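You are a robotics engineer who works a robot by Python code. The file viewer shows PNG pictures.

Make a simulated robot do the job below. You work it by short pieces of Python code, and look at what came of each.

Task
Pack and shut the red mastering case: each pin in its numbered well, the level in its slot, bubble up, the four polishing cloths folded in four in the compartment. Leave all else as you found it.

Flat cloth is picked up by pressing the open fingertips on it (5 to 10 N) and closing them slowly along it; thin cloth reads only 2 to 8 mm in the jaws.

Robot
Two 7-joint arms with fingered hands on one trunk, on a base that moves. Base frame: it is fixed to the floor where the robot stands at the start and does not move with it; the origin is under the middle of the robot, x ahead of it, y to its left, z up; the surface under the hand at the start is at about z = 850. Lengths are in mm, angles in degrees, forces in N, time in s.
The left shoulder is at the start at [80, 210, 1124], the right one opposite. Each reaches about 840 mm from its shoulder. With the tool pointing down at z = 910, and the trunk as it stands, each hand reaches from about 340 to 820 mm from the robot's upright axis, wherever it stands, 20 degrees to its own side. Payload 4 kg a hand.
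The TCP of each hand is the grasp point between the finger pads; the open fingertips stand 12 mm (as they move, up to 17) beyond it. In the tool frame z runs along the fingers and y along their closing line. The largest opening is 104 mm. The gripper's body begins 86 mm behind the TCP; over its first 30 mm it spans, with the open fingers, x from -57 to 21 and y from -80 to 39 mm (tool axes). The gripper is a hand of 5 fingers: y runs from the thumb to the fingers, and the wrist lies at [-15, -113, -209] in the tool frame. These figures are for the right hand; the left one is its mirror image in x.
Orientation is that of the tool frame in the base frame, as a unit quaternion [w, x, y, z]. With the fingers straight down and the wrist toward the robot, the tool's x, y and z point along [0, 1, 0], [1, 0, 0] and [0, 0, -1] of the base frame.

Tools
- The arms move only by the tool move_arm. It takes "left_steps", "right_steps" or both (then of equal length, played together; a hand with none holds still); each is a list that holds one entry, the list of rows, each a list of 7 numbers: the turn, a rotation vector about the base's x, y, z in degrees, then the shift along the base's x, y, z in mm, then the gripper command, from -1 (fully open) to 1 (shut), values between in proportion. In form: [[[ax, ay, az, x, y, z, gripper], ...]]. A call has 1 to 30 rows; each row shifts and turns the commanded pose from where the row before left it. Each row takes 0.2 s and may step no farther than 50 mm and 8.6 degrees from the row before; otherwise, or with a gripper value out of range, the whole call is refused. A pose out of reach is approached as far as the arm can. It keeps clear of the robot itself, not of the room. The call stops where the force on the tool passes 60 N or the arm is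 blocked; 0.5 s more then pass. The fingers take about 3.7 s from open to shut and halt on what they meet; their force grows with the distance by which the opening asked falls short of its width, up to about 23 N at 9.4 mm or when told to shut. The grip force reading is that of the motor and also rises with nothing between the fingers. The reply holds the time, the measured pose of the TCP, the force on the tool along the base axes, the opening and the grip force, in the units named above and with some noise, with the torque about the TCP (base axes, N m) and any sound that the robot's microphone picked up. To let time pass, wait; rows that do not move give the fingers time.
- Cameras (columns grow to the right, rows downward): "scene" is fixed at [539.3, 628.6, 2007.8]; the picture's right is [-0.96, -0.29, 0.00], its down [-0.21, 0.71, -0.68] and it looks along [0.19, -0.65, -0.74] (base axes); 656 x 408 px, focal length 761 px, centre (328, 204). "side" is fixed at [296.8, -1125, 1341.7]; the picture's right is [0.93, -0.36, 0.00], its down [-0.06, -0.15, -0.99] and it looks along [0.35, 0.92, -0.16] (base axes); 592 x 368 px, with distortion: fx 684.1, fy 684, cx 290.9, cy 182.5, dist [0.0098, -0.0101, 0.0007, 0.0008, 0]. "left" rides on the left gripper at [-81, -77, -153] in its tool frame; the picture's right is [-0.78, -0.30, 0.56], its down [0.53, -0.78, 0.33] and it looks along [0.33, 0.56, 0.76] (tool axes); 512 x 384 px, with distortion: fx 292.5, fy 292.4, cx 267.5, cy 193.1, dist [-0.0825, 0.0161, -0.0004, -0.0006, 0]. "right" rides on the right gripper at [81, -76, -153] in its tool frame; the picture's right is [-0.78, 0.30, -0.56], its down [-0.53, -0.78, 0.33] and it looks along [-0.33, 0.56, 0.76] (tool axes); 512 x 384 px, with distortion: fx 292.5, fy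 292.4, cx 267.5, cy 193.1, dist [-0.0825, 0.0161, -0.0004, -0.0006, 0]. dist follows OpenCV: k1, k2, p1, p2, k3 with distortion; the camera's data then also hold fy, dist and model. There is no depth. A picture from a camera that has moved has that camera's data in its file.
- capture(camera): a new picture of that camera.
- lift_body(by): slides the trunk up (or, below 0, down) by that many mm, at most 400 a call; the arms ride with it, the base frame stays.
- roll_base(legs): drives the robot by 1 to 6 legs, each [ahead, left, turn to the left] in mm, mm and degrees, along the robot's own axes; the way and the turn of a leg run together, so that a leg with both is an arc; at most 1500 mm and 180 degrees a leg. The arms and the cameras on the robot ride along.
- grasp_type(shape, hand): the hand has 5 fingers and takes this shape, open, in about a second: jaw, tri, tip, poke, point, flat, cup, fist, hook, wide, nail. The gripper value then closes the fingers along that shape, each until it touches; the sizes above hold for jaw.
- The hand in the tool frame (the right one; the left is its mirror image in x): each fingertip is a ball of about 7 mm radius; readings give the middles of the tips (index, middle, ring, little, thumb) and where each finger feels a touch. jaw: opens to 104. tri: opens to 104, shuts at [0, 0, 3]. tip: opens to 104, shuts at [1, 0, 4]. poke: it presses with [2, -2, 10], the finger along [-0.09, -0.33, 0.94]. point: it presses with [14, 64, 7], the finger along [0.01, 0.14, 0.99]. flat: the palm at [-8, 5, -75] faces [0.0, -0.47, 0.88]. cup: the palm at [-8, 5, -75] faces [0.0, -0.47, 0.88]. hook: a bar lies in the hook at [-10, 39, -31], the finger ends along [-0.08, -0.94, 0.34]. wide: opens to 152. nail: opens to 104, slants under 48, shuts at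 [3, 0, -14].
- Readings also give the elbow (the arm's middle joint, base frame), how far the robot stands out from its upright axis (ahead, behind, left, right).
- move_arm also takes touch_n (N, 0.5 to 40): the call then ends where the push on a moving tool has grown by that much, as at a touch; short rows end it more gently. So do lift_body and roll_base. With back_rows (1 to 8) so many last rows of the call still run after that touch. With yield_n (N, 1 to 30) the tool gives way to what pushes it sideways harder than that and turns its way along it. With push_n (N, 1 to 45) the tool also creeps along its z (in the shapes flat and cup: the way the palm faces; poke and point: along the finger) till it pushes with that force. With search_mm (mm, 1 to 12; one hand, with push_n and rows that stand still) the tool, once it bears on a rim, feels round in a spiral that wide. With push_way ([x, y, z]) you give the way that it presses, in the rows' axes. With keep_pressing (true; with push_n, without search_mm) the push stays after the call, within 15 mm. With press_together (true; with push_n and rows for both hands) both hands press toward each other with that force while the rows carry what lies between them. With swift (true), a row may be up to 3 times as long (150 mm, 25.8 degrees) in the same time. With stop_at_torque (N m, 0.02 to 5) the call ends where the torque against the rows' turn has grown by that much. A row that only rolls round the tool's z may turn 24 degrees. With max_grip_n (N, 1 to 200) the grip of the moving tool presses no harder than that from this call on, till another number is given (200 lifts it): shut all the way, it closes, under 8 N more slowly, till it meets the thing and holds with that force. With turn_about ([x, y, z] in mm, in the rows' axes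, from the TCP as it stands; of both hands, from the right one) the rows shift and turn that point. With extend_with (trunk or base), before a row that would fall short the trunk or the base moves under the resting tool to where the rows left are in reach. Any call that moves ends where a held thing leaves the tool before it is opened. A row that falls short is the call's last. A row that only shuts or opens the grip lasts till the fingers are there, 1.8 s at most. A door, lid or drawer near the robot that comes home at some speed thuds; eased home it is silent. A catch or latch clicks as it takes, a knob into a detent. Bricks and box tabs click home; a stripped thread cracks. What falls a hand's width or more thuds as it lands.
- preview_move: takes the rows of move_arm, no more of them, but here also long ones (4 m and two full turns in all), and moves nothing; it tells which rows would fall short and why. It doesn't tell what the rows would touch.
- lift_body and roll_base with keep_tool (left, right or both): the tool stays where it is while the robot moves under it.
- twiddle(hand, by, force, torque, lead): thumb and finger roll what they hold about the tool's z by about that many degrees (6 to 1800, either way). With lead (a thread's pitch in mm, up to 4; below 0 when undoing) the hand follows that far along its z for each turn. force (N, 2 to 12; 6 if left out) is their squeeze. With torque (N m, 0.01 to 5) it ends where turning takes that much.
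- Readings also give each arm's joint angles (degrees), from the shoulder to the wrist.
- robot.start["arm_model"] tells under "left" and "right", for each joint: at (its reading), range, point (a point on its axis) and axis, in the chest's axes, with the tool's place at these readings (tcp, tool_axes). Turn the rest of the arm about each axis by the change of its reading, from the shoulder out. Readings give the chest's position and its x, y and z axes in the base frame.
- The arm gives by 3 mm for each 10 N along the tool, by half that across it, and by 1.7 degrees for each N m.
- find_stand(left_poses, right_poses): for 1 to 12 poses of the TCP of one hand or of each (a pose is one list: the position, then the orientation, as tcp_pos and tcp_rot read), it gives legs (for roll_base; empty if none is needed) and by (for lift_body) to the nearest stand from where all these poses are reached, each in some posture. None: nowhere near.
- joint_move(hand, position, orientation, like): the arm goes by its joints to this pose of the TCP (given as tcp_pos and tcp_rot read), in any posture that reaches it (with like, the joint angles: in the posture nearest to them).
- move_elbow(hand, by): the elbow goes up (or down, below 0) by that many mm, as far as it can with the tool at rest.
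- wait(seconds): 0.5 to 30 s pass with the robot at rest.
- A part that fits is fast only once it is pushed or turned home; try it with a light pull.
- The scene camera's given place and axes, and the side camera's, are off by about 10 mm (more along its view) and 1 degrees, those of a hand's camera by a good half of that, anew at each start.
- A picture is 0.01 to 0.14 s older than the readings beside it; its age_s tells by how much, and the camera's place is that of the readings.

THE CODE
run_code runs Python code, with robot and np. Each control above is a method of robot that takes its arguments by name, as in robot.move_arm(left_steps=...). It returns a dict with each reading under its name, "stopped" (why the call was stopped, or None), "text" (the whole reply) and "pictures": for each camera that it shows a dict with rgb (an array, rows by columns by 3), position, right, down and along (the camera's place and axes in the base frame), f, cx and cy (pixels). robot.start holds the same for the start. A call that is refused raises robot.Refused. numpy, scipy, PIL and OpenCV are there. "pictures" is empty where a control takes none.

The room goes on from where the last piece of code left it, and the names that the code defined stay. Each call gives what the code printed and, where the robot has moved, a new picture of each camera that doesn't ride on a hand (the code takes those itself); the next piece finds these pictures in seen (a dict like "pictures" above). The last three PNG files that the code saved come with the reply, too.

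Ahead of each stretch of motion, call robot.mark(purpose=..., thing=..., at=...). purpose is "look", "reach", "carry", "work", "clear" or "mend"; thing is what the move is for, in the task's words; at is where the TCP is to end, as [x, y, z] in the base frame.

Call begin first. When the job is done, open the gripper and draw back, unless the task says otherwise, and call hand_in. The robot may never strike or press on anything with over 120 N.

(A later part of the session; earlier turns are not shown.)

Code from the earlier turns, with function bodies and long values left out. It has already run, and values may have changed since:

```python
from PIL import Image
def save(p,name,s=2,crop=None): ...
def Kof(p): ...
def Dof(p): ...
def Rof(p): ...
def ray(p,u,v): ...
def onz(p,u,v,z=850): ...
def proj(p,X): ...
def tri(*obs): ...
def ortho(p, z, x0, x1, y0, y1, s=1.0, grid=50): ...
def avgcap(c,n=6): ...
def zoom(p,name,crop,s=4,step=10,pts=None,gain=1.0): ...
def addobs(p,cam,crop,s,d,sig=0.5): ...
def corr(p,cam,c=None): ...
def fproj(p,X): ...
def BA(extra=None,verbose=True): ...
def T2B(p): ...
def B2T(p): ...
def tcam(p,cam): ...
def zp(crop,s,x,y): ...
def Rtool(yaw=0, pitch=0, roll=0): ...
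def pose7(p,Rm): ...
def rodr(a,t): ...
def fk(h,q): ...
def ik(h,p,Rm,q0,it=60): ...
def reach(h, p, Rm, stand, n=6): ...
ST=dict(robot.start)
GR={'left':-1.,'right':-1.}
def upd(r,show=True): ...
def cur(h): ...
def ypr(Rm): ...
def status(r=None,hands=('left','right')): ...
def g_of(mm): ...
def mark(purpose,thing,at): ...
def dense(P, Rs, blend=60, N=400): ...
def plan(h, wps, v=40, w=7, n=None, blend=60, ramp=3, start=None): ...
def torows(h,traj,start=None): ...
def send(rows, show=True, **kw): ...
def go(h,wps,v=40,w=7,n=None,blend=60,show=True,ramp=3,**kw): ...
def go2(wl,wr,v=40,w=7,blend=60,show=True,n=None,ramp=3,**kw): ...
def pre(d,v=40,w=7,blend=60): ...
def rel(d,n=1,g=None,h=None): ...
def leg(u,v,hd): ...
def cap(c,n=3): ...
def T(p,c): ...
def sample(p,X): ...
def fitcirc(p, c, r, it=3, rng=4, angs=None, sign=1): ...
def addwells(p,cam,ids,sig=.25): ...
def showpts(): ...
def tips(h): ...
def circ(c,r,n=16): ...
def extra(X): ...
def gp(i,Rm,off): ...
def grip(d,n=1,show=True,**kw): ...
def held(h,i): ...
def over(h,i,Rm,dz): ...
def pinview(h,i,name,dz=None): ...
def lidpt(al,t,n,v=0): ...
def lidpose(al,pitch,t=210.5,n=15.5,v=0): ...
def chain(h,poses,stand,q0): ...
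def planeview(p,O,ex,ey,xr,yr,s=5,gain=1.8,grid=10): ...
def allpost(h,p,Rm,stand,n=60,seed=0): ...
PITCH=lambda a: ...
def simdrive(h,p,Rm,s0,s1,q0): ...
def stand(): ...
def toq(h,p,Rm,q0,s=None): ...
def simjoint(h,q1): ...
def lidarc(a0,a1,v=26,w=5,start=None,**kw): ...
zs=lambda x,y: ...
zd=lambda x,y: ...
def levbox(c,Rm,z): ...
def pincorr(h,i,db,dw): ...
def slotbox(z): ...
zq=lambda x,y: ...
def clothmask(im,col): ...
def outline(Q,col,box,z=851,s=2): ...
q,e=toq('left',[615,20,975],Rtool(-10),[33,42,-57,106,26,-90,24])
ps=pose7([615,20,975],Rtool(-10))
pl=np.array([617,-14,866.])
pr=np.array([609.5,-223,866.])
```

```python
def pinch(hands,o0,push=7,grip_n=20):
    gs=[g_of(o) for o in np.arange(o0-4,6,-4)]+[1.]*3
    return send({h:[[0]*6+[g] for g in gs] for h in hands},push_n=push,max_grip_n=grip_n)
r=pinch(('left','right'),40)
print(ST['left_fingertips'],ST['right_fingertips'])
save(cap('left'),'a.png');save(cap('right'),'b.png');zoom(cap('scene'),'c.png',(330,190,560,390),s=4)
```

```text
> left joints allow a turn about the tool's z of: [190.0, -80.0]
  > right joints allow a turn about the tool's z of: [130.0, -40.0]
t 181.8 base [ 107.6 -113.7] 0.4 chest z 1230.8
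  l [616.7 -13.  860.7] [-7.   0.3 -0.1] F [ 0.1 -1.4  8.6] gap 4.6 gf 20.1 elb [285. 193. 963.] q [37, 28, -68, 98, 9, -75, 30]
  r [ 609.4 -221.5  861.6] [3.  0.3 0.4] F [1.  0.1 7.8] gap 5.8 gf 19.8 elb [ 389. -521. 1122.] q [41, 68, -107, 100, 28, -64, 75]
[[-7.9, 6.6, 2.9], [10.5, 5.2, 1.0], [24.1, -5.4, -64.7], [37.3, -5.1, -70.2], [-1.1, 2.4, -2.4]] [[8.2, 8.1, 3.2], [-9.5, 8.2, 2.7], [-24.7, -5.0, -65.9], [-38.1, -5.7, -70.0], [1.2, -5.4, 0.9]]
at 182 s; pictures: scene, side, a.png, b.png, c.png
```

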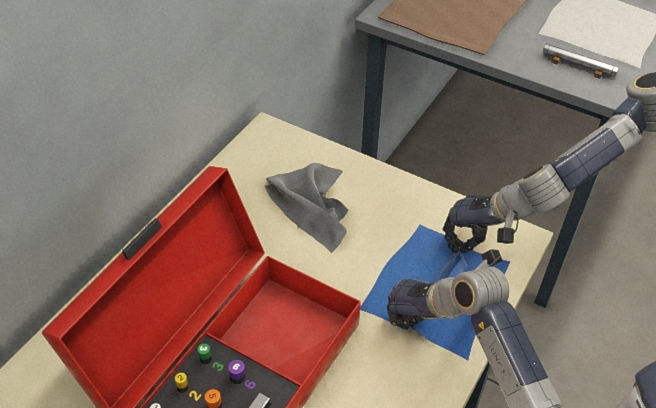

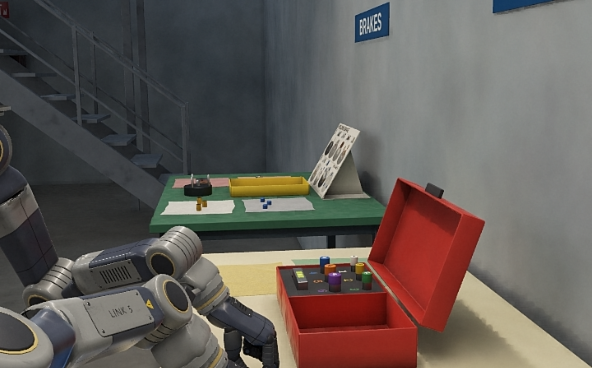

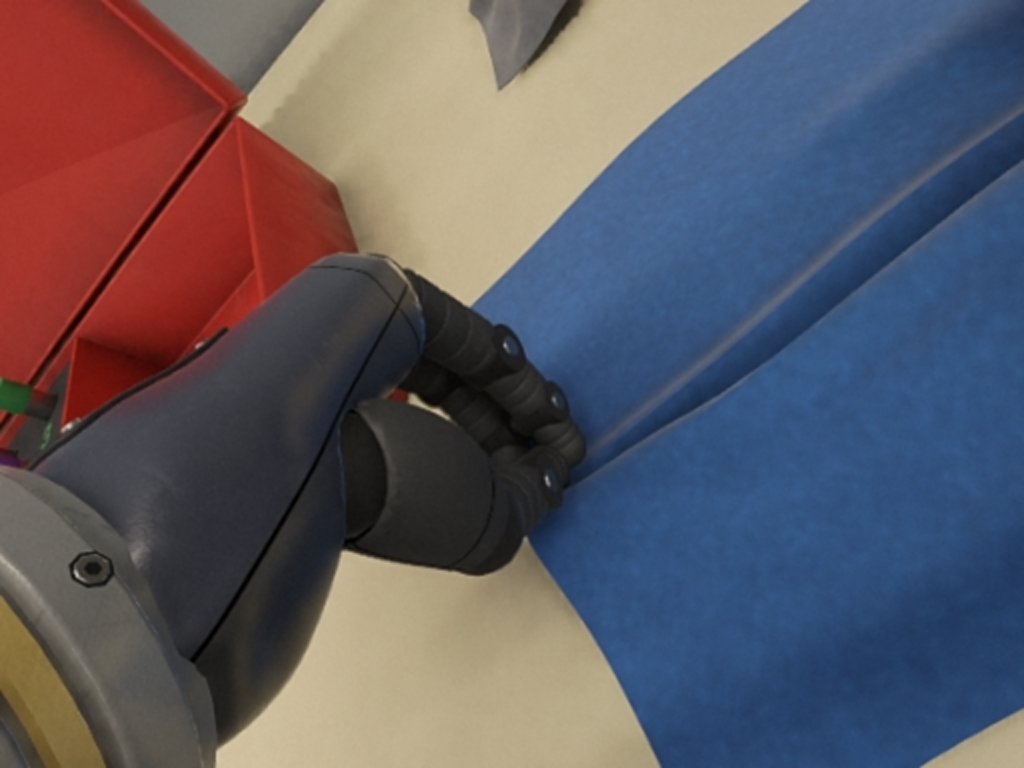

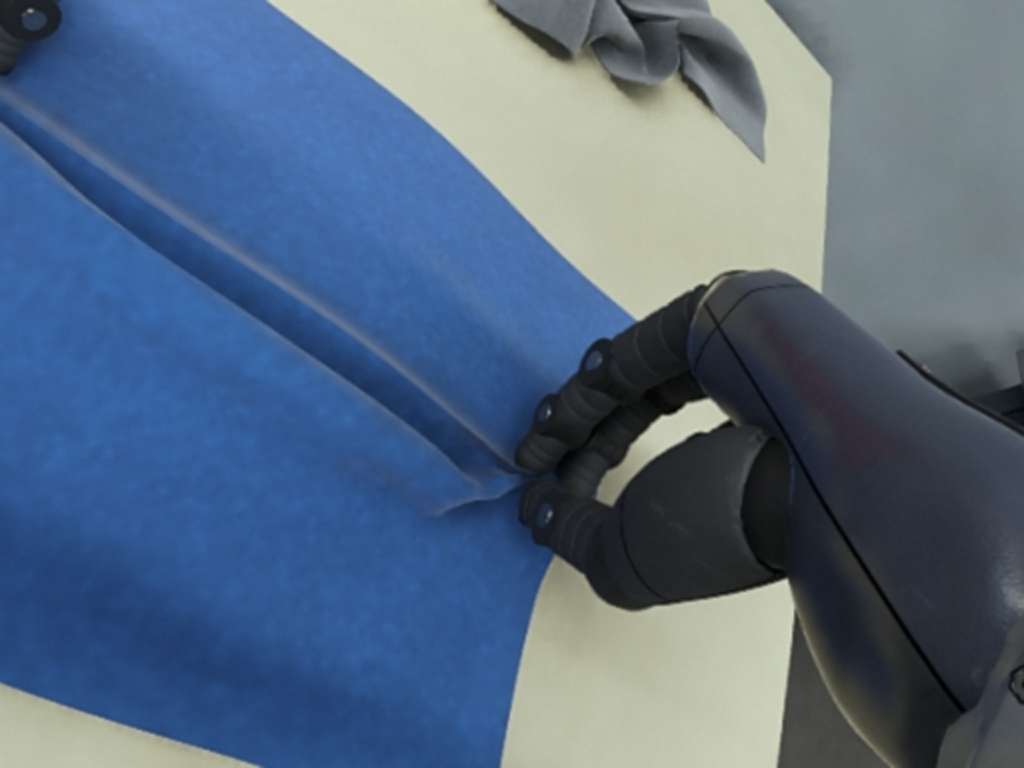

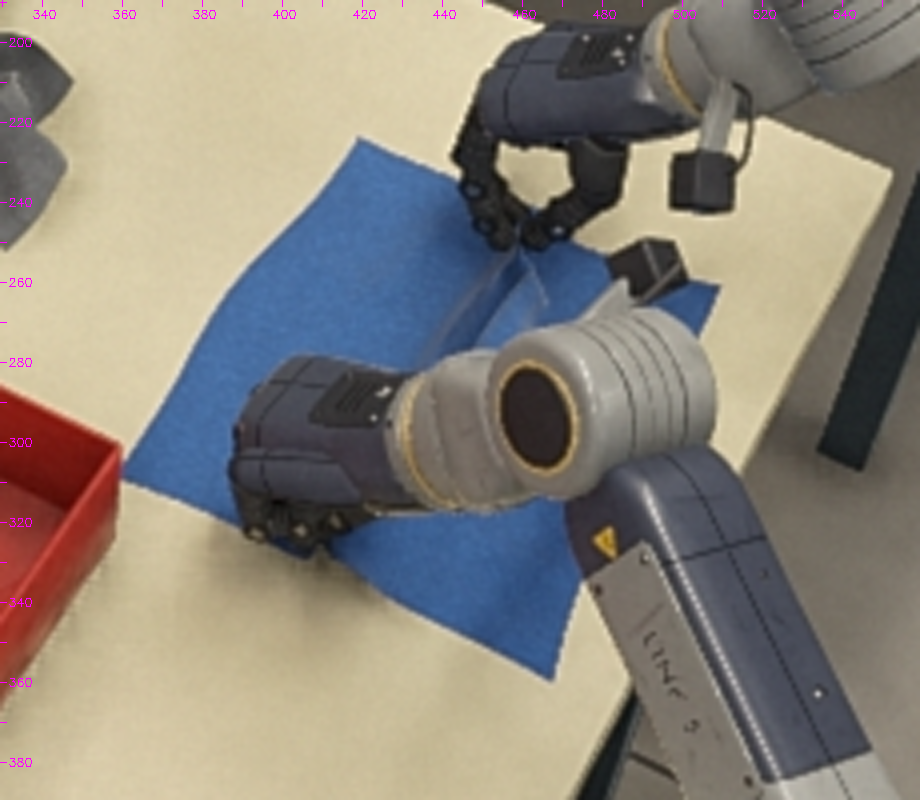

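```python
pl=cur('left')[0];pr=cur('right')[0]
mark('work','blue polishing cloth',pr+[45,0,145])
r=go2([(pl+[0,0,70],),(pl+[45,0,145],)],[(pr+[0,0,70],),(pr+[49,0,144],)],v=18,blend=30)
print(ST['left_fingertips'],ST['right_fingertips'])
save(cap('left'),'a.png');save(cap('right'),'b.png');zoom(cap('side'),'c.png',(130,200,400,368),s=4)
```

```text
STOPPED: stopped in row 5 (left hand): the held thing left the tool; the commanded pose is now the measured one
  > left joints allow a turn about the tool's z of: [200.0, -60.0]
  > right joints allow a turn about the tool's z of: [120.0, -40.0]
  > stopped in row 5 (left hand): the held thing left the tool; the commanded pose is now the measured one
t 183.1 base [ 107.6 -113.7] 0.4 chest z 1232.0
  l [617.1 -12.7 901.3] [-7.   0.1  0.1] F [-0.1 -0.1  0. ] gap 0.0 gf 2.9 elb [307. 199. 975.] q [34, 33, -64, 102, 12, -82, 31]
  r [ 609.8 -222.7  902.7] [ 3. -0.  0.] F [ 1.7  1.9 -0.5] gap 3.5 gf 19.8 elb [ 394. -526. 1144.] q [41, 72, -103, 104, 34, -69, 73]
[[-10.1, 9.3, 5.4], [9.5, 0.6, 2.1], [25.4, -7.2, -58.3], [36.5, -8.3, -64.4], [-2.4, 3.0, 0.9]] [[9.9, 7.9, 4.0], [-11.7, 4.9, 2.2], [-24.7, -5.0, -65.9], [-38.1, -5.7, -70.0], [1.2, -5.4, 0.9]]
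at 183 s; pictures: scene, side, a.png, b.png, c.png
```

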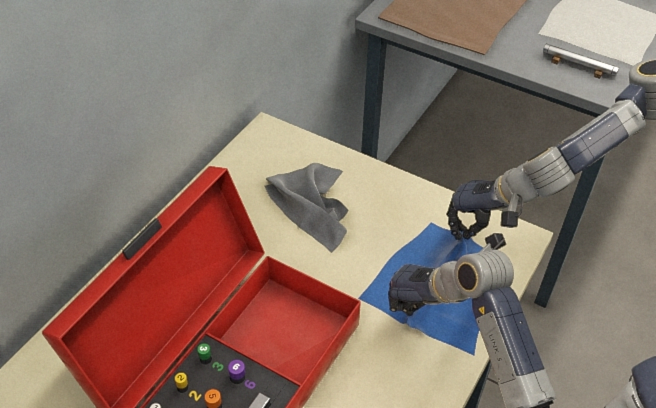

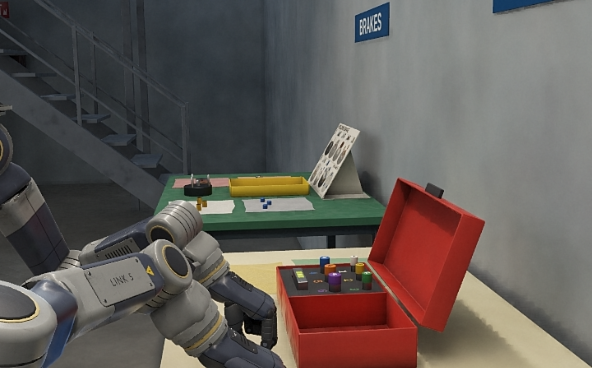

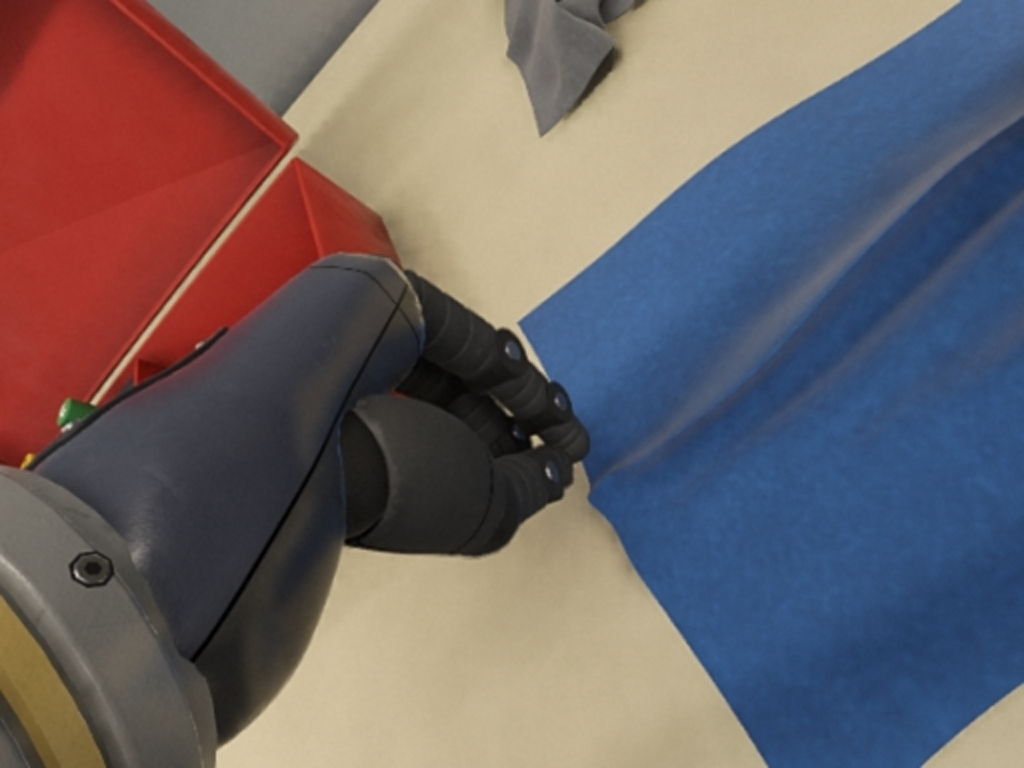

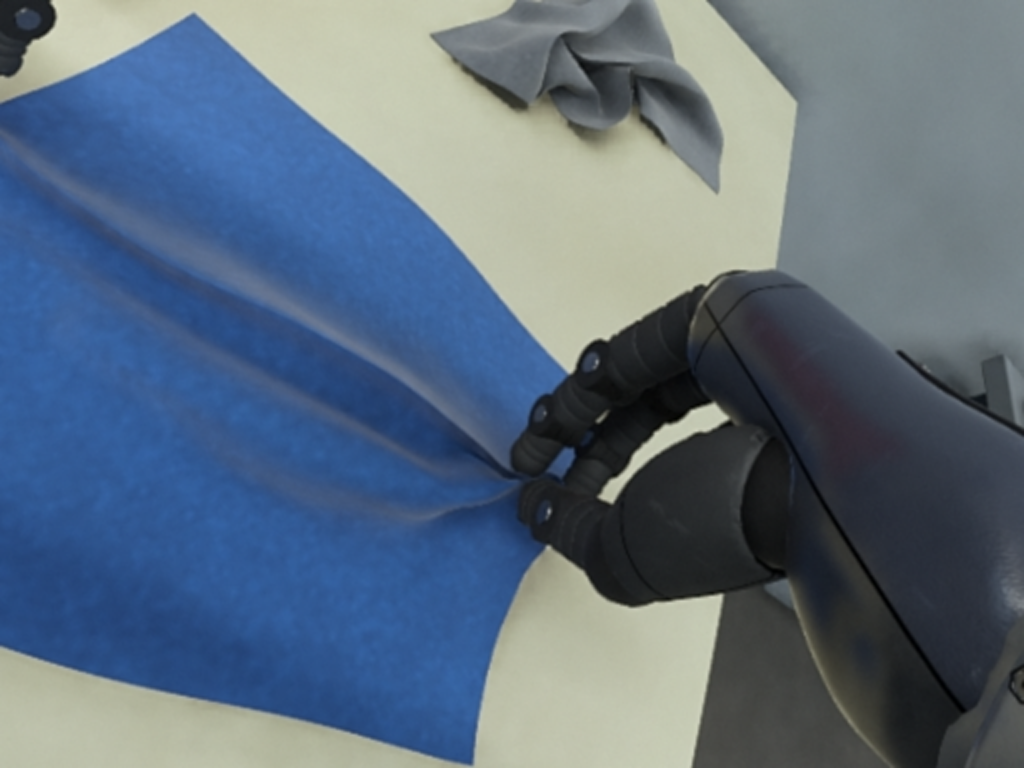

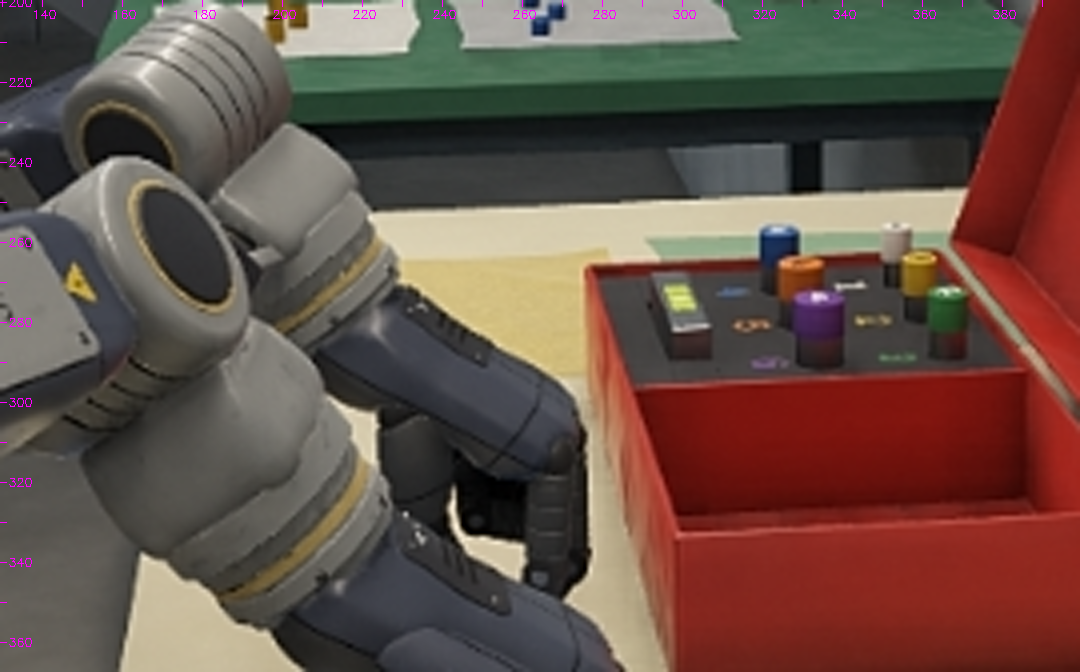

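```python
Q=T(cap('scene',5),'scene');Image.fromarray(ortho(Q,851,450,800,-280,60,2.5,25)).save('a.png')
Q=T(cap('left',5),'left');Image.fromarray(ortho(Q,851,450,800,-280,60,2.5,25)).save('b.png')
Q=T(cap('right',5),'right');Image.fromarray(ortho(Q,851,450,800,-280,60,2.5,25)).save('c.png')
```

```text
at 183 s; pictures: a.png, b.png, c.png
```

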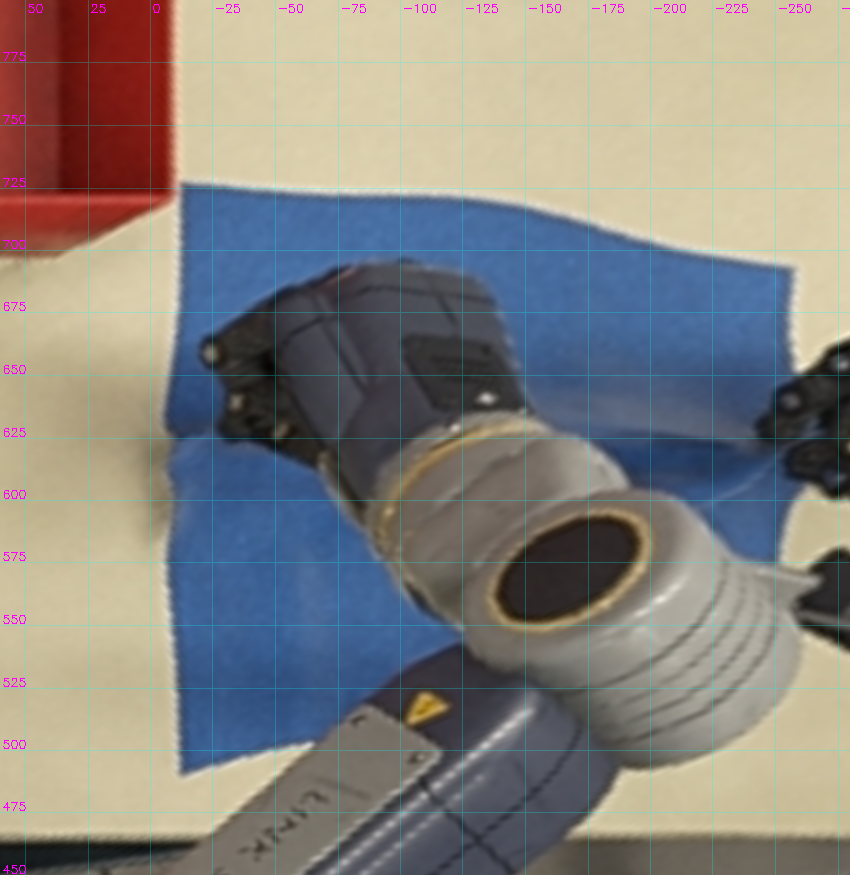

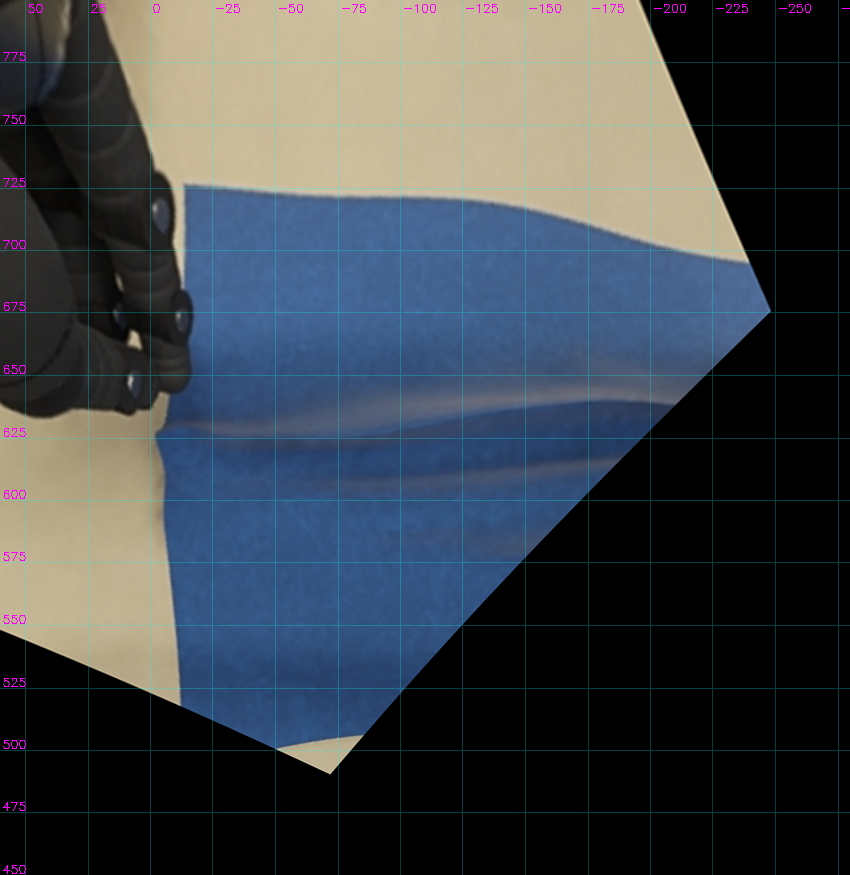

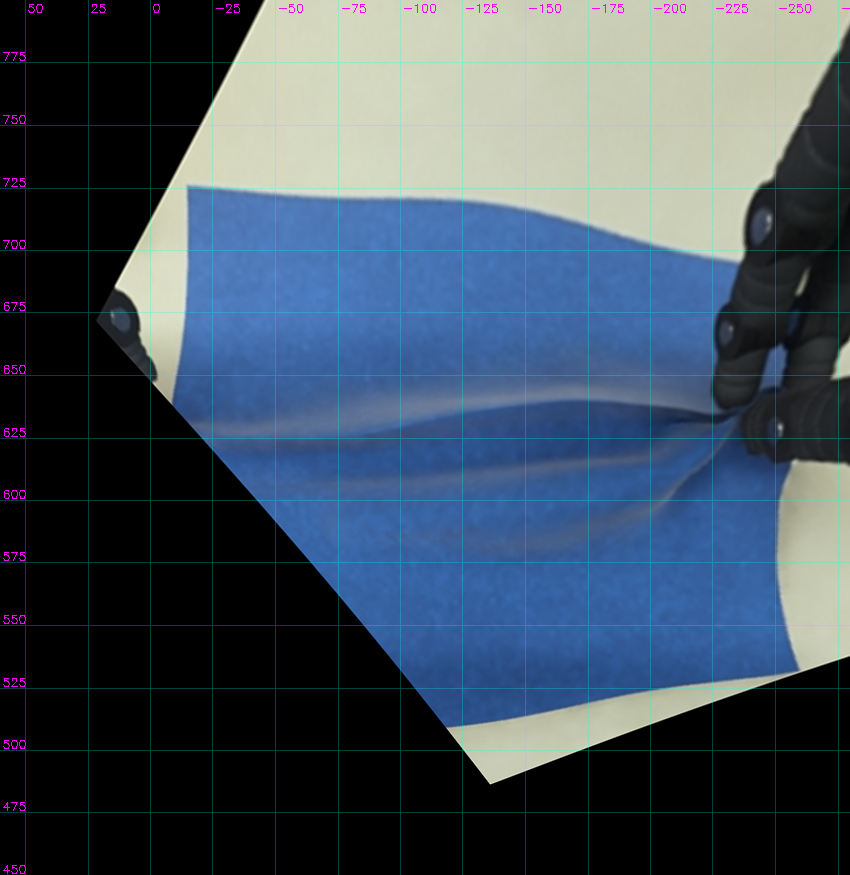

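```python
mark('mend','blue polishing cloth',[609,-29,863])
r=go('left',[([603,-27,903],Rtool(-11),30)],v=12,show=False)
r=upd(robot.grasp_type(shape='jaw',hand='left'),False);GR['left']=-1.
pr=cur('right')[0]
r=go2([([609,-28,890],Rtool(-11),40),([609,-28,866],)],[(pr-[0,0,22],)],n=13,blend=10)
r=grip({'left':GR['left']},n=4,push_n=7)
save(cap('left'),'c.png')
r=pinch(('left',),40,grip_n=10)
print(ST['left_fingertips'],ST['right_fingertips'])
save(cap('left'),'a.png');save(cap('right'),'b.png')
```

```text
> left joints allow a turn about the tool's z of: [190.0, -80.0]
  > right joints allow a turn about the tool's z of: [120.0, -40.0]
t 189.5 base [ 107.6 -113.7] 0.4 chest z 1231.9
  l [609.  -27.7 866.3] [-11.    0.1  -0.2] F [0.4 1.  1.6] gap 40.2 gf 0.0 elb [285. 189. 963.] q [36, 28, -67, 100, 10, -75, 27]
  r [ 609.7 -223.1  880.5] [ 3.  -0.   0.2] F [ 0.9  0.3 -0.8] gap 3.2 gf 20.6 elb [ 391. -523. 1131.] q [41, 69, -105, 102, 30, -66, 74]
  > left joints allow a turn about the tool's z of: [190.0, -80.0]
t 190.6 base [ 107.6 -113.7] 0.4 chest z 1231.9
  l [609.1 -27.9 862.1] [-11.    0.1  -0.2] F [ 0.4 -1.5  4.2] gap 40.5 gf 0.0 elb [282. 188. 961.] q [36, 27, -68, 99, 10, -74, 26]
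  r [ 609.5 -223.2  880.8] [ 3.  -0.   0.2] F [ 0.9  0.4 -1. ] gap 3.2 gf 20.4 elb [ 391. -523. 1131.] q [41, 69, -105, 102, 30, -66, 74]
  > left joints allow a turn about the tool's z of: [190.0, -80.0]
t 194.2 base [ 107.6 -113.7] 0.4 chest z 1231.8
  l [609.6 -27.3 860.7] [-10.9   0.5  -0.2] F [0.1 0.1 8.4] gap 12.4 gf 10.2 elb [280. 187. 960.] q [36, 27, -68, 99, 9, -74, 26]
  r [ 609.5 -223.1  880.7] [ 3.  -0.   0.2] F [ 1.1  0.4 -0.8] gap 3.2 gf 20.3 elb [ 390. -522. 1131.] q [41, 69, -105, 102, 30, -66, 74]
[[-6.0, 11.0, 3.4], [11.2, 11.6, 3.1], [27.8, 9.7, -0.5], [42.0, 12.2, -12.4], [-2.8, -2.7, 0.8]] [[9.9, 7.9, 4.0], [-11.7, 4.9, 2.2], [-24.7, -5.0, -65.9], [-38.1, -5.7, -70.0], [1.2, -5.4, 0.9]]
at 194 s; pictures: scene, side, c.png, a.png, b.png
```

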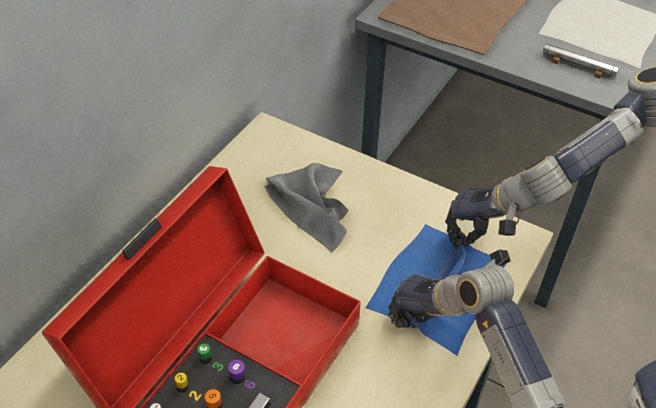

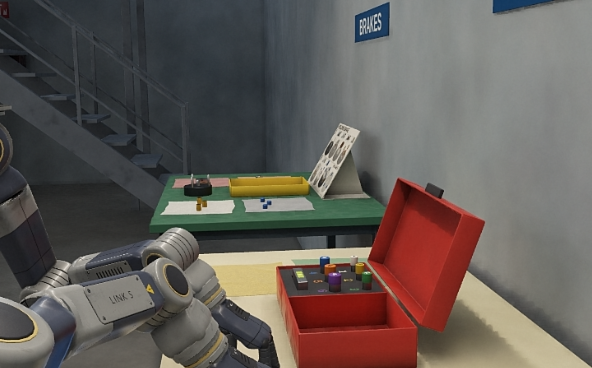

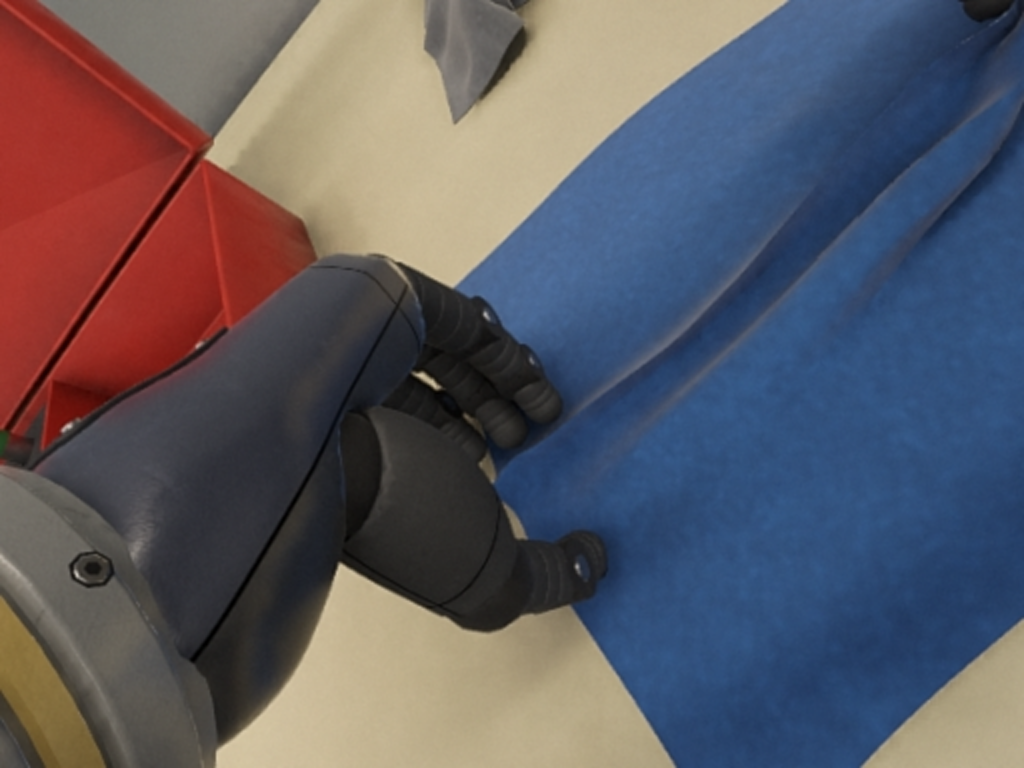

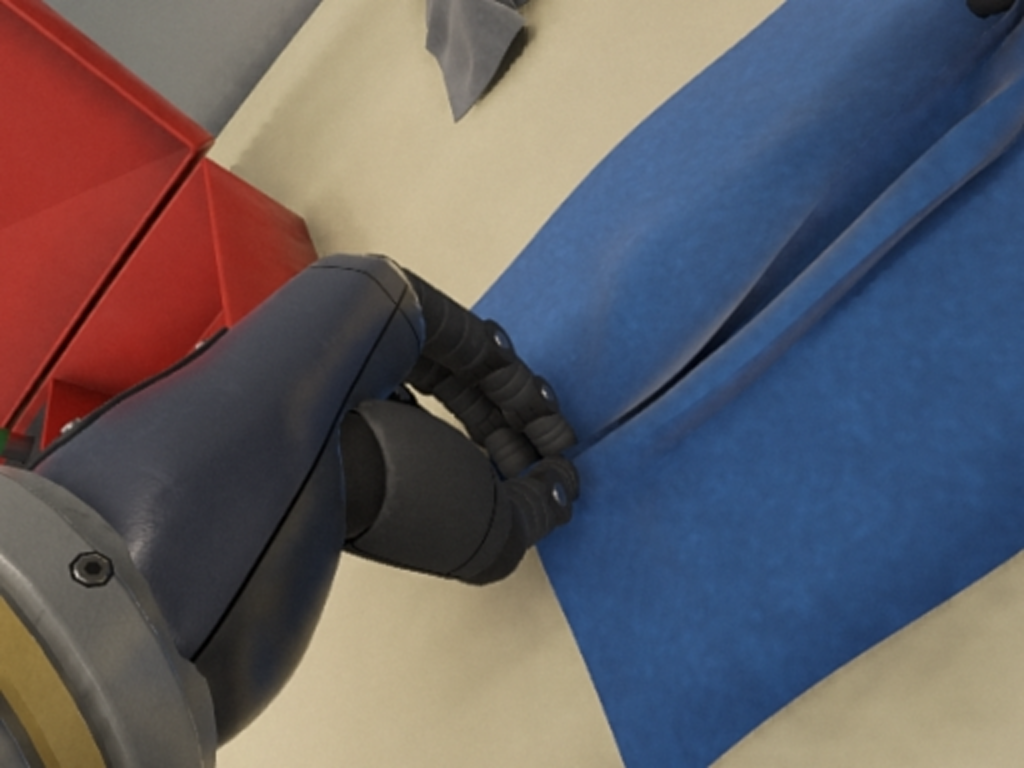

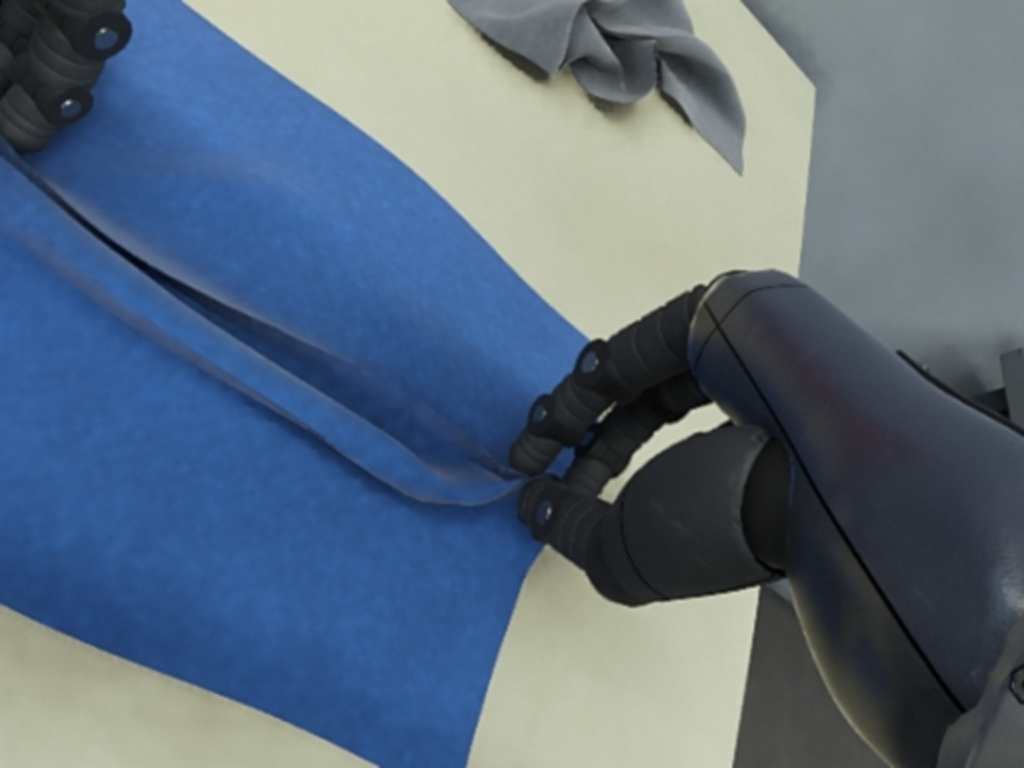

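```python
pl=cur('left')[0];pr=cur('right')[0]
mark('work','blue polishing cloth',[658,-228,1003])
r=go2([(pl+[0,0,25],),(np.r_[pl[:2],935]+[0,2,0],),([658,-25,1003],)],[(pr+[0,0,10],),(np.r_[pr[:2],935]+[0,-2,0],),([658,-227,1003],Rtool(6))],v=15,blend=25,ramp=5)
print(ST['left_fingertips'],ST['right_fingertips'])
save(cap('left'),'a.png');save(cap('right'),'b.png');zoom(cap('side'),'c.png',(130,200,400,368),s=4)
```

```text
> left joints allow a turn about the tool's z of: [140.0, -50.0]
  > right joints allow a turn about the tool's z of: [150.0, -150.0]
t 198.0 base [ 107.6 -113.7] 0.4 chest z 1233.2
  l [657.2 -25.8 999.6] [-11.    0.1  -0.2] F [ 1.  -1.4  1.3] gap 11.3 gf 9.9 elb [ 389.  198. 1034.] q [23, 51, -52, 97, 26, -91, 29]
  r [ 658.8 -226.9 1003. ] [5.8 0.3 0. ] F [-0.3  2.1 -0.9] gap 3.2 gf 20.1 elb [ 411. -523. 1201.] q [38, 84, -89, 99, 52, -71, 60]
[[-6.0, 11.0, 3.4], [10.5, 10.7, 3.2], [27.8, 9.3, 0.0], [43.2, 11.4, -12.0], [-1.2, -2.4, 0.0]] [[9.9, 7.9, 4.0], [-11.7, 4.9, 2.2], [-24.7, -5.0, -65.9], [-38.1, -5.7, -70.0], [1.2, -5.4, 0.9]]
at 199 s; pictures: scene, side, a.png, b.png, c.png
```

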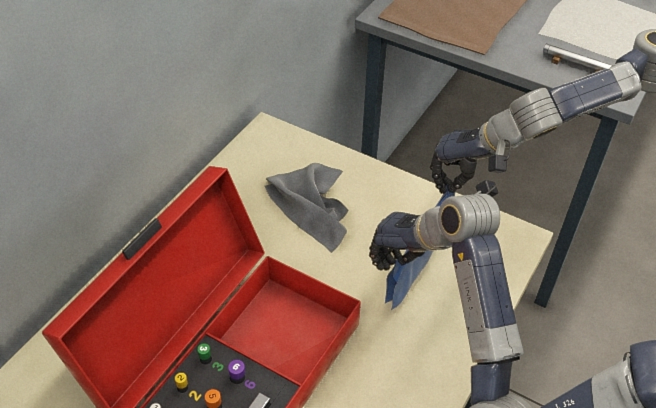

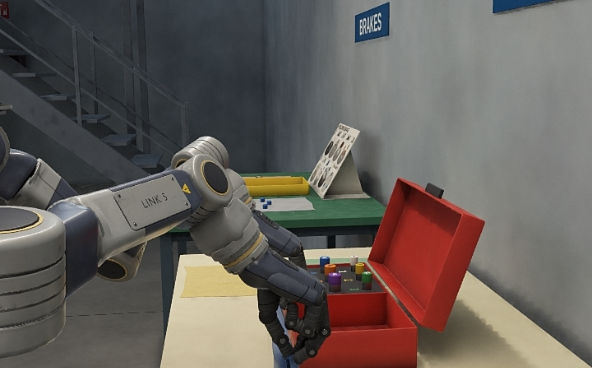

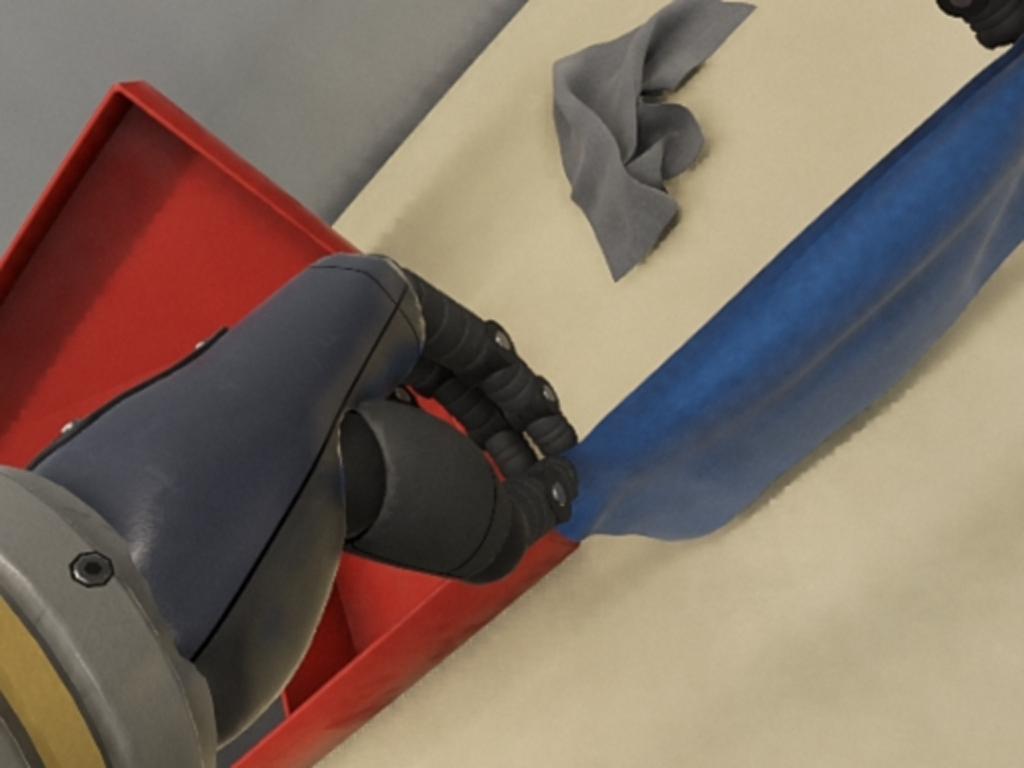

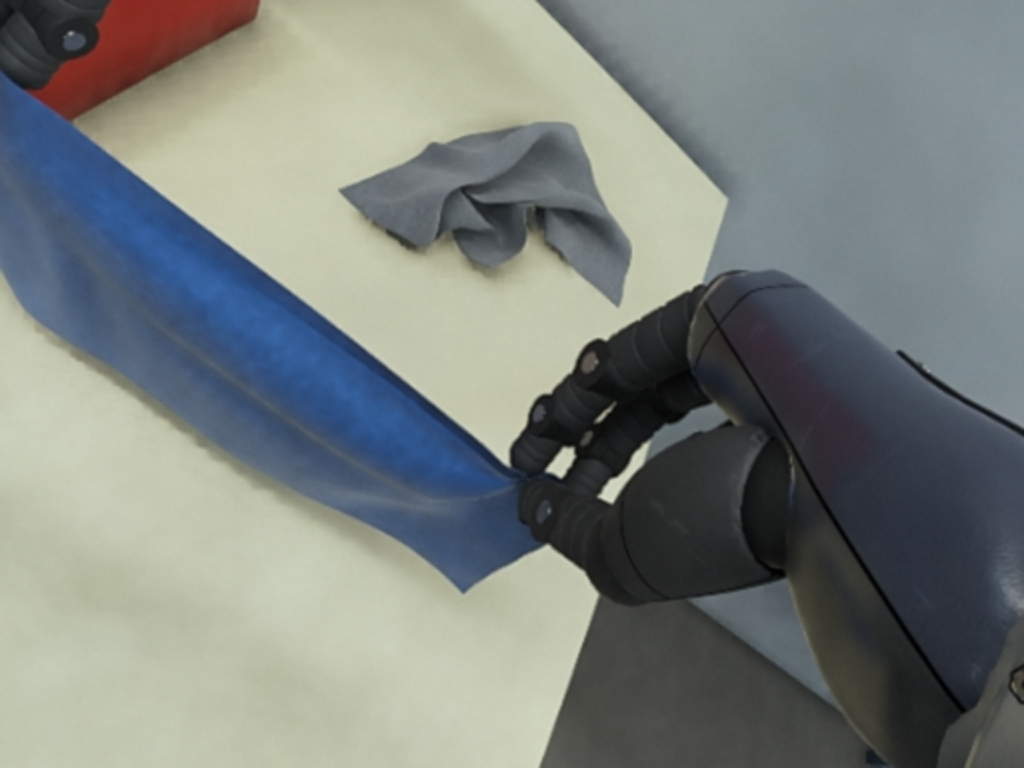

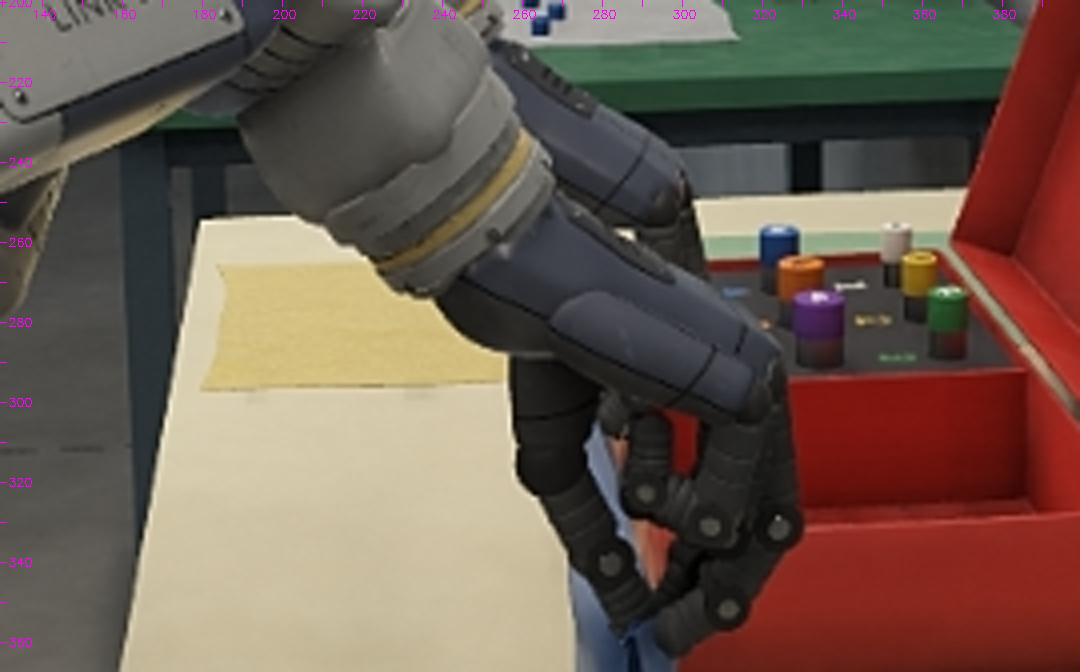

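```python
zoom(cap('scene',5),'c.png',(350,170,500,330),s=6,gain=1.3)
prof=[(650,972,0),(618,946,2),(545,880,8),(528,868,10)]
mark('work','blue polishing cloth',[528,-227,868])
r=go2([([u,-25,z],Rtool(-11,pt_)) for u,z,pt_ in prof],[([u,-227,z],Rtool(6,pt_)) for u,z,pt_ in prof],v=16,blend=15,ramp=3)
save(cap('left'),'a.png');save(cap('right'),'b.png')
```

```text
> left joints allow a turn about the tool's z of: [250.0, 0.0]
  > right joints allow a turn about the tool's z of: [60.0, -350.0]
t 202.2 base [ 107.7 -113.7] 0.4 chest z 1232.2
  l [528.5 -25.5 867.9] [-11.   10.   -0.1] F [ 0.8 -1.4  2.3] gap 11.3 gf 9.5 elb [100.   9. 959.] q [52, -22, -60, 118, -10, -59, -13]
  r [ 527.3 -226.9  868. ] [ 6.2  9.4 -0.1] F [ 1.3  2.9 -2.7] gap 3.2 gf 20.0 elb [ 332. -550. 1097.] q [54, 61, -123, 119, 1, -70, 84]
at 202 s; pictures: scene, side, c.png, a.png, b.png
```

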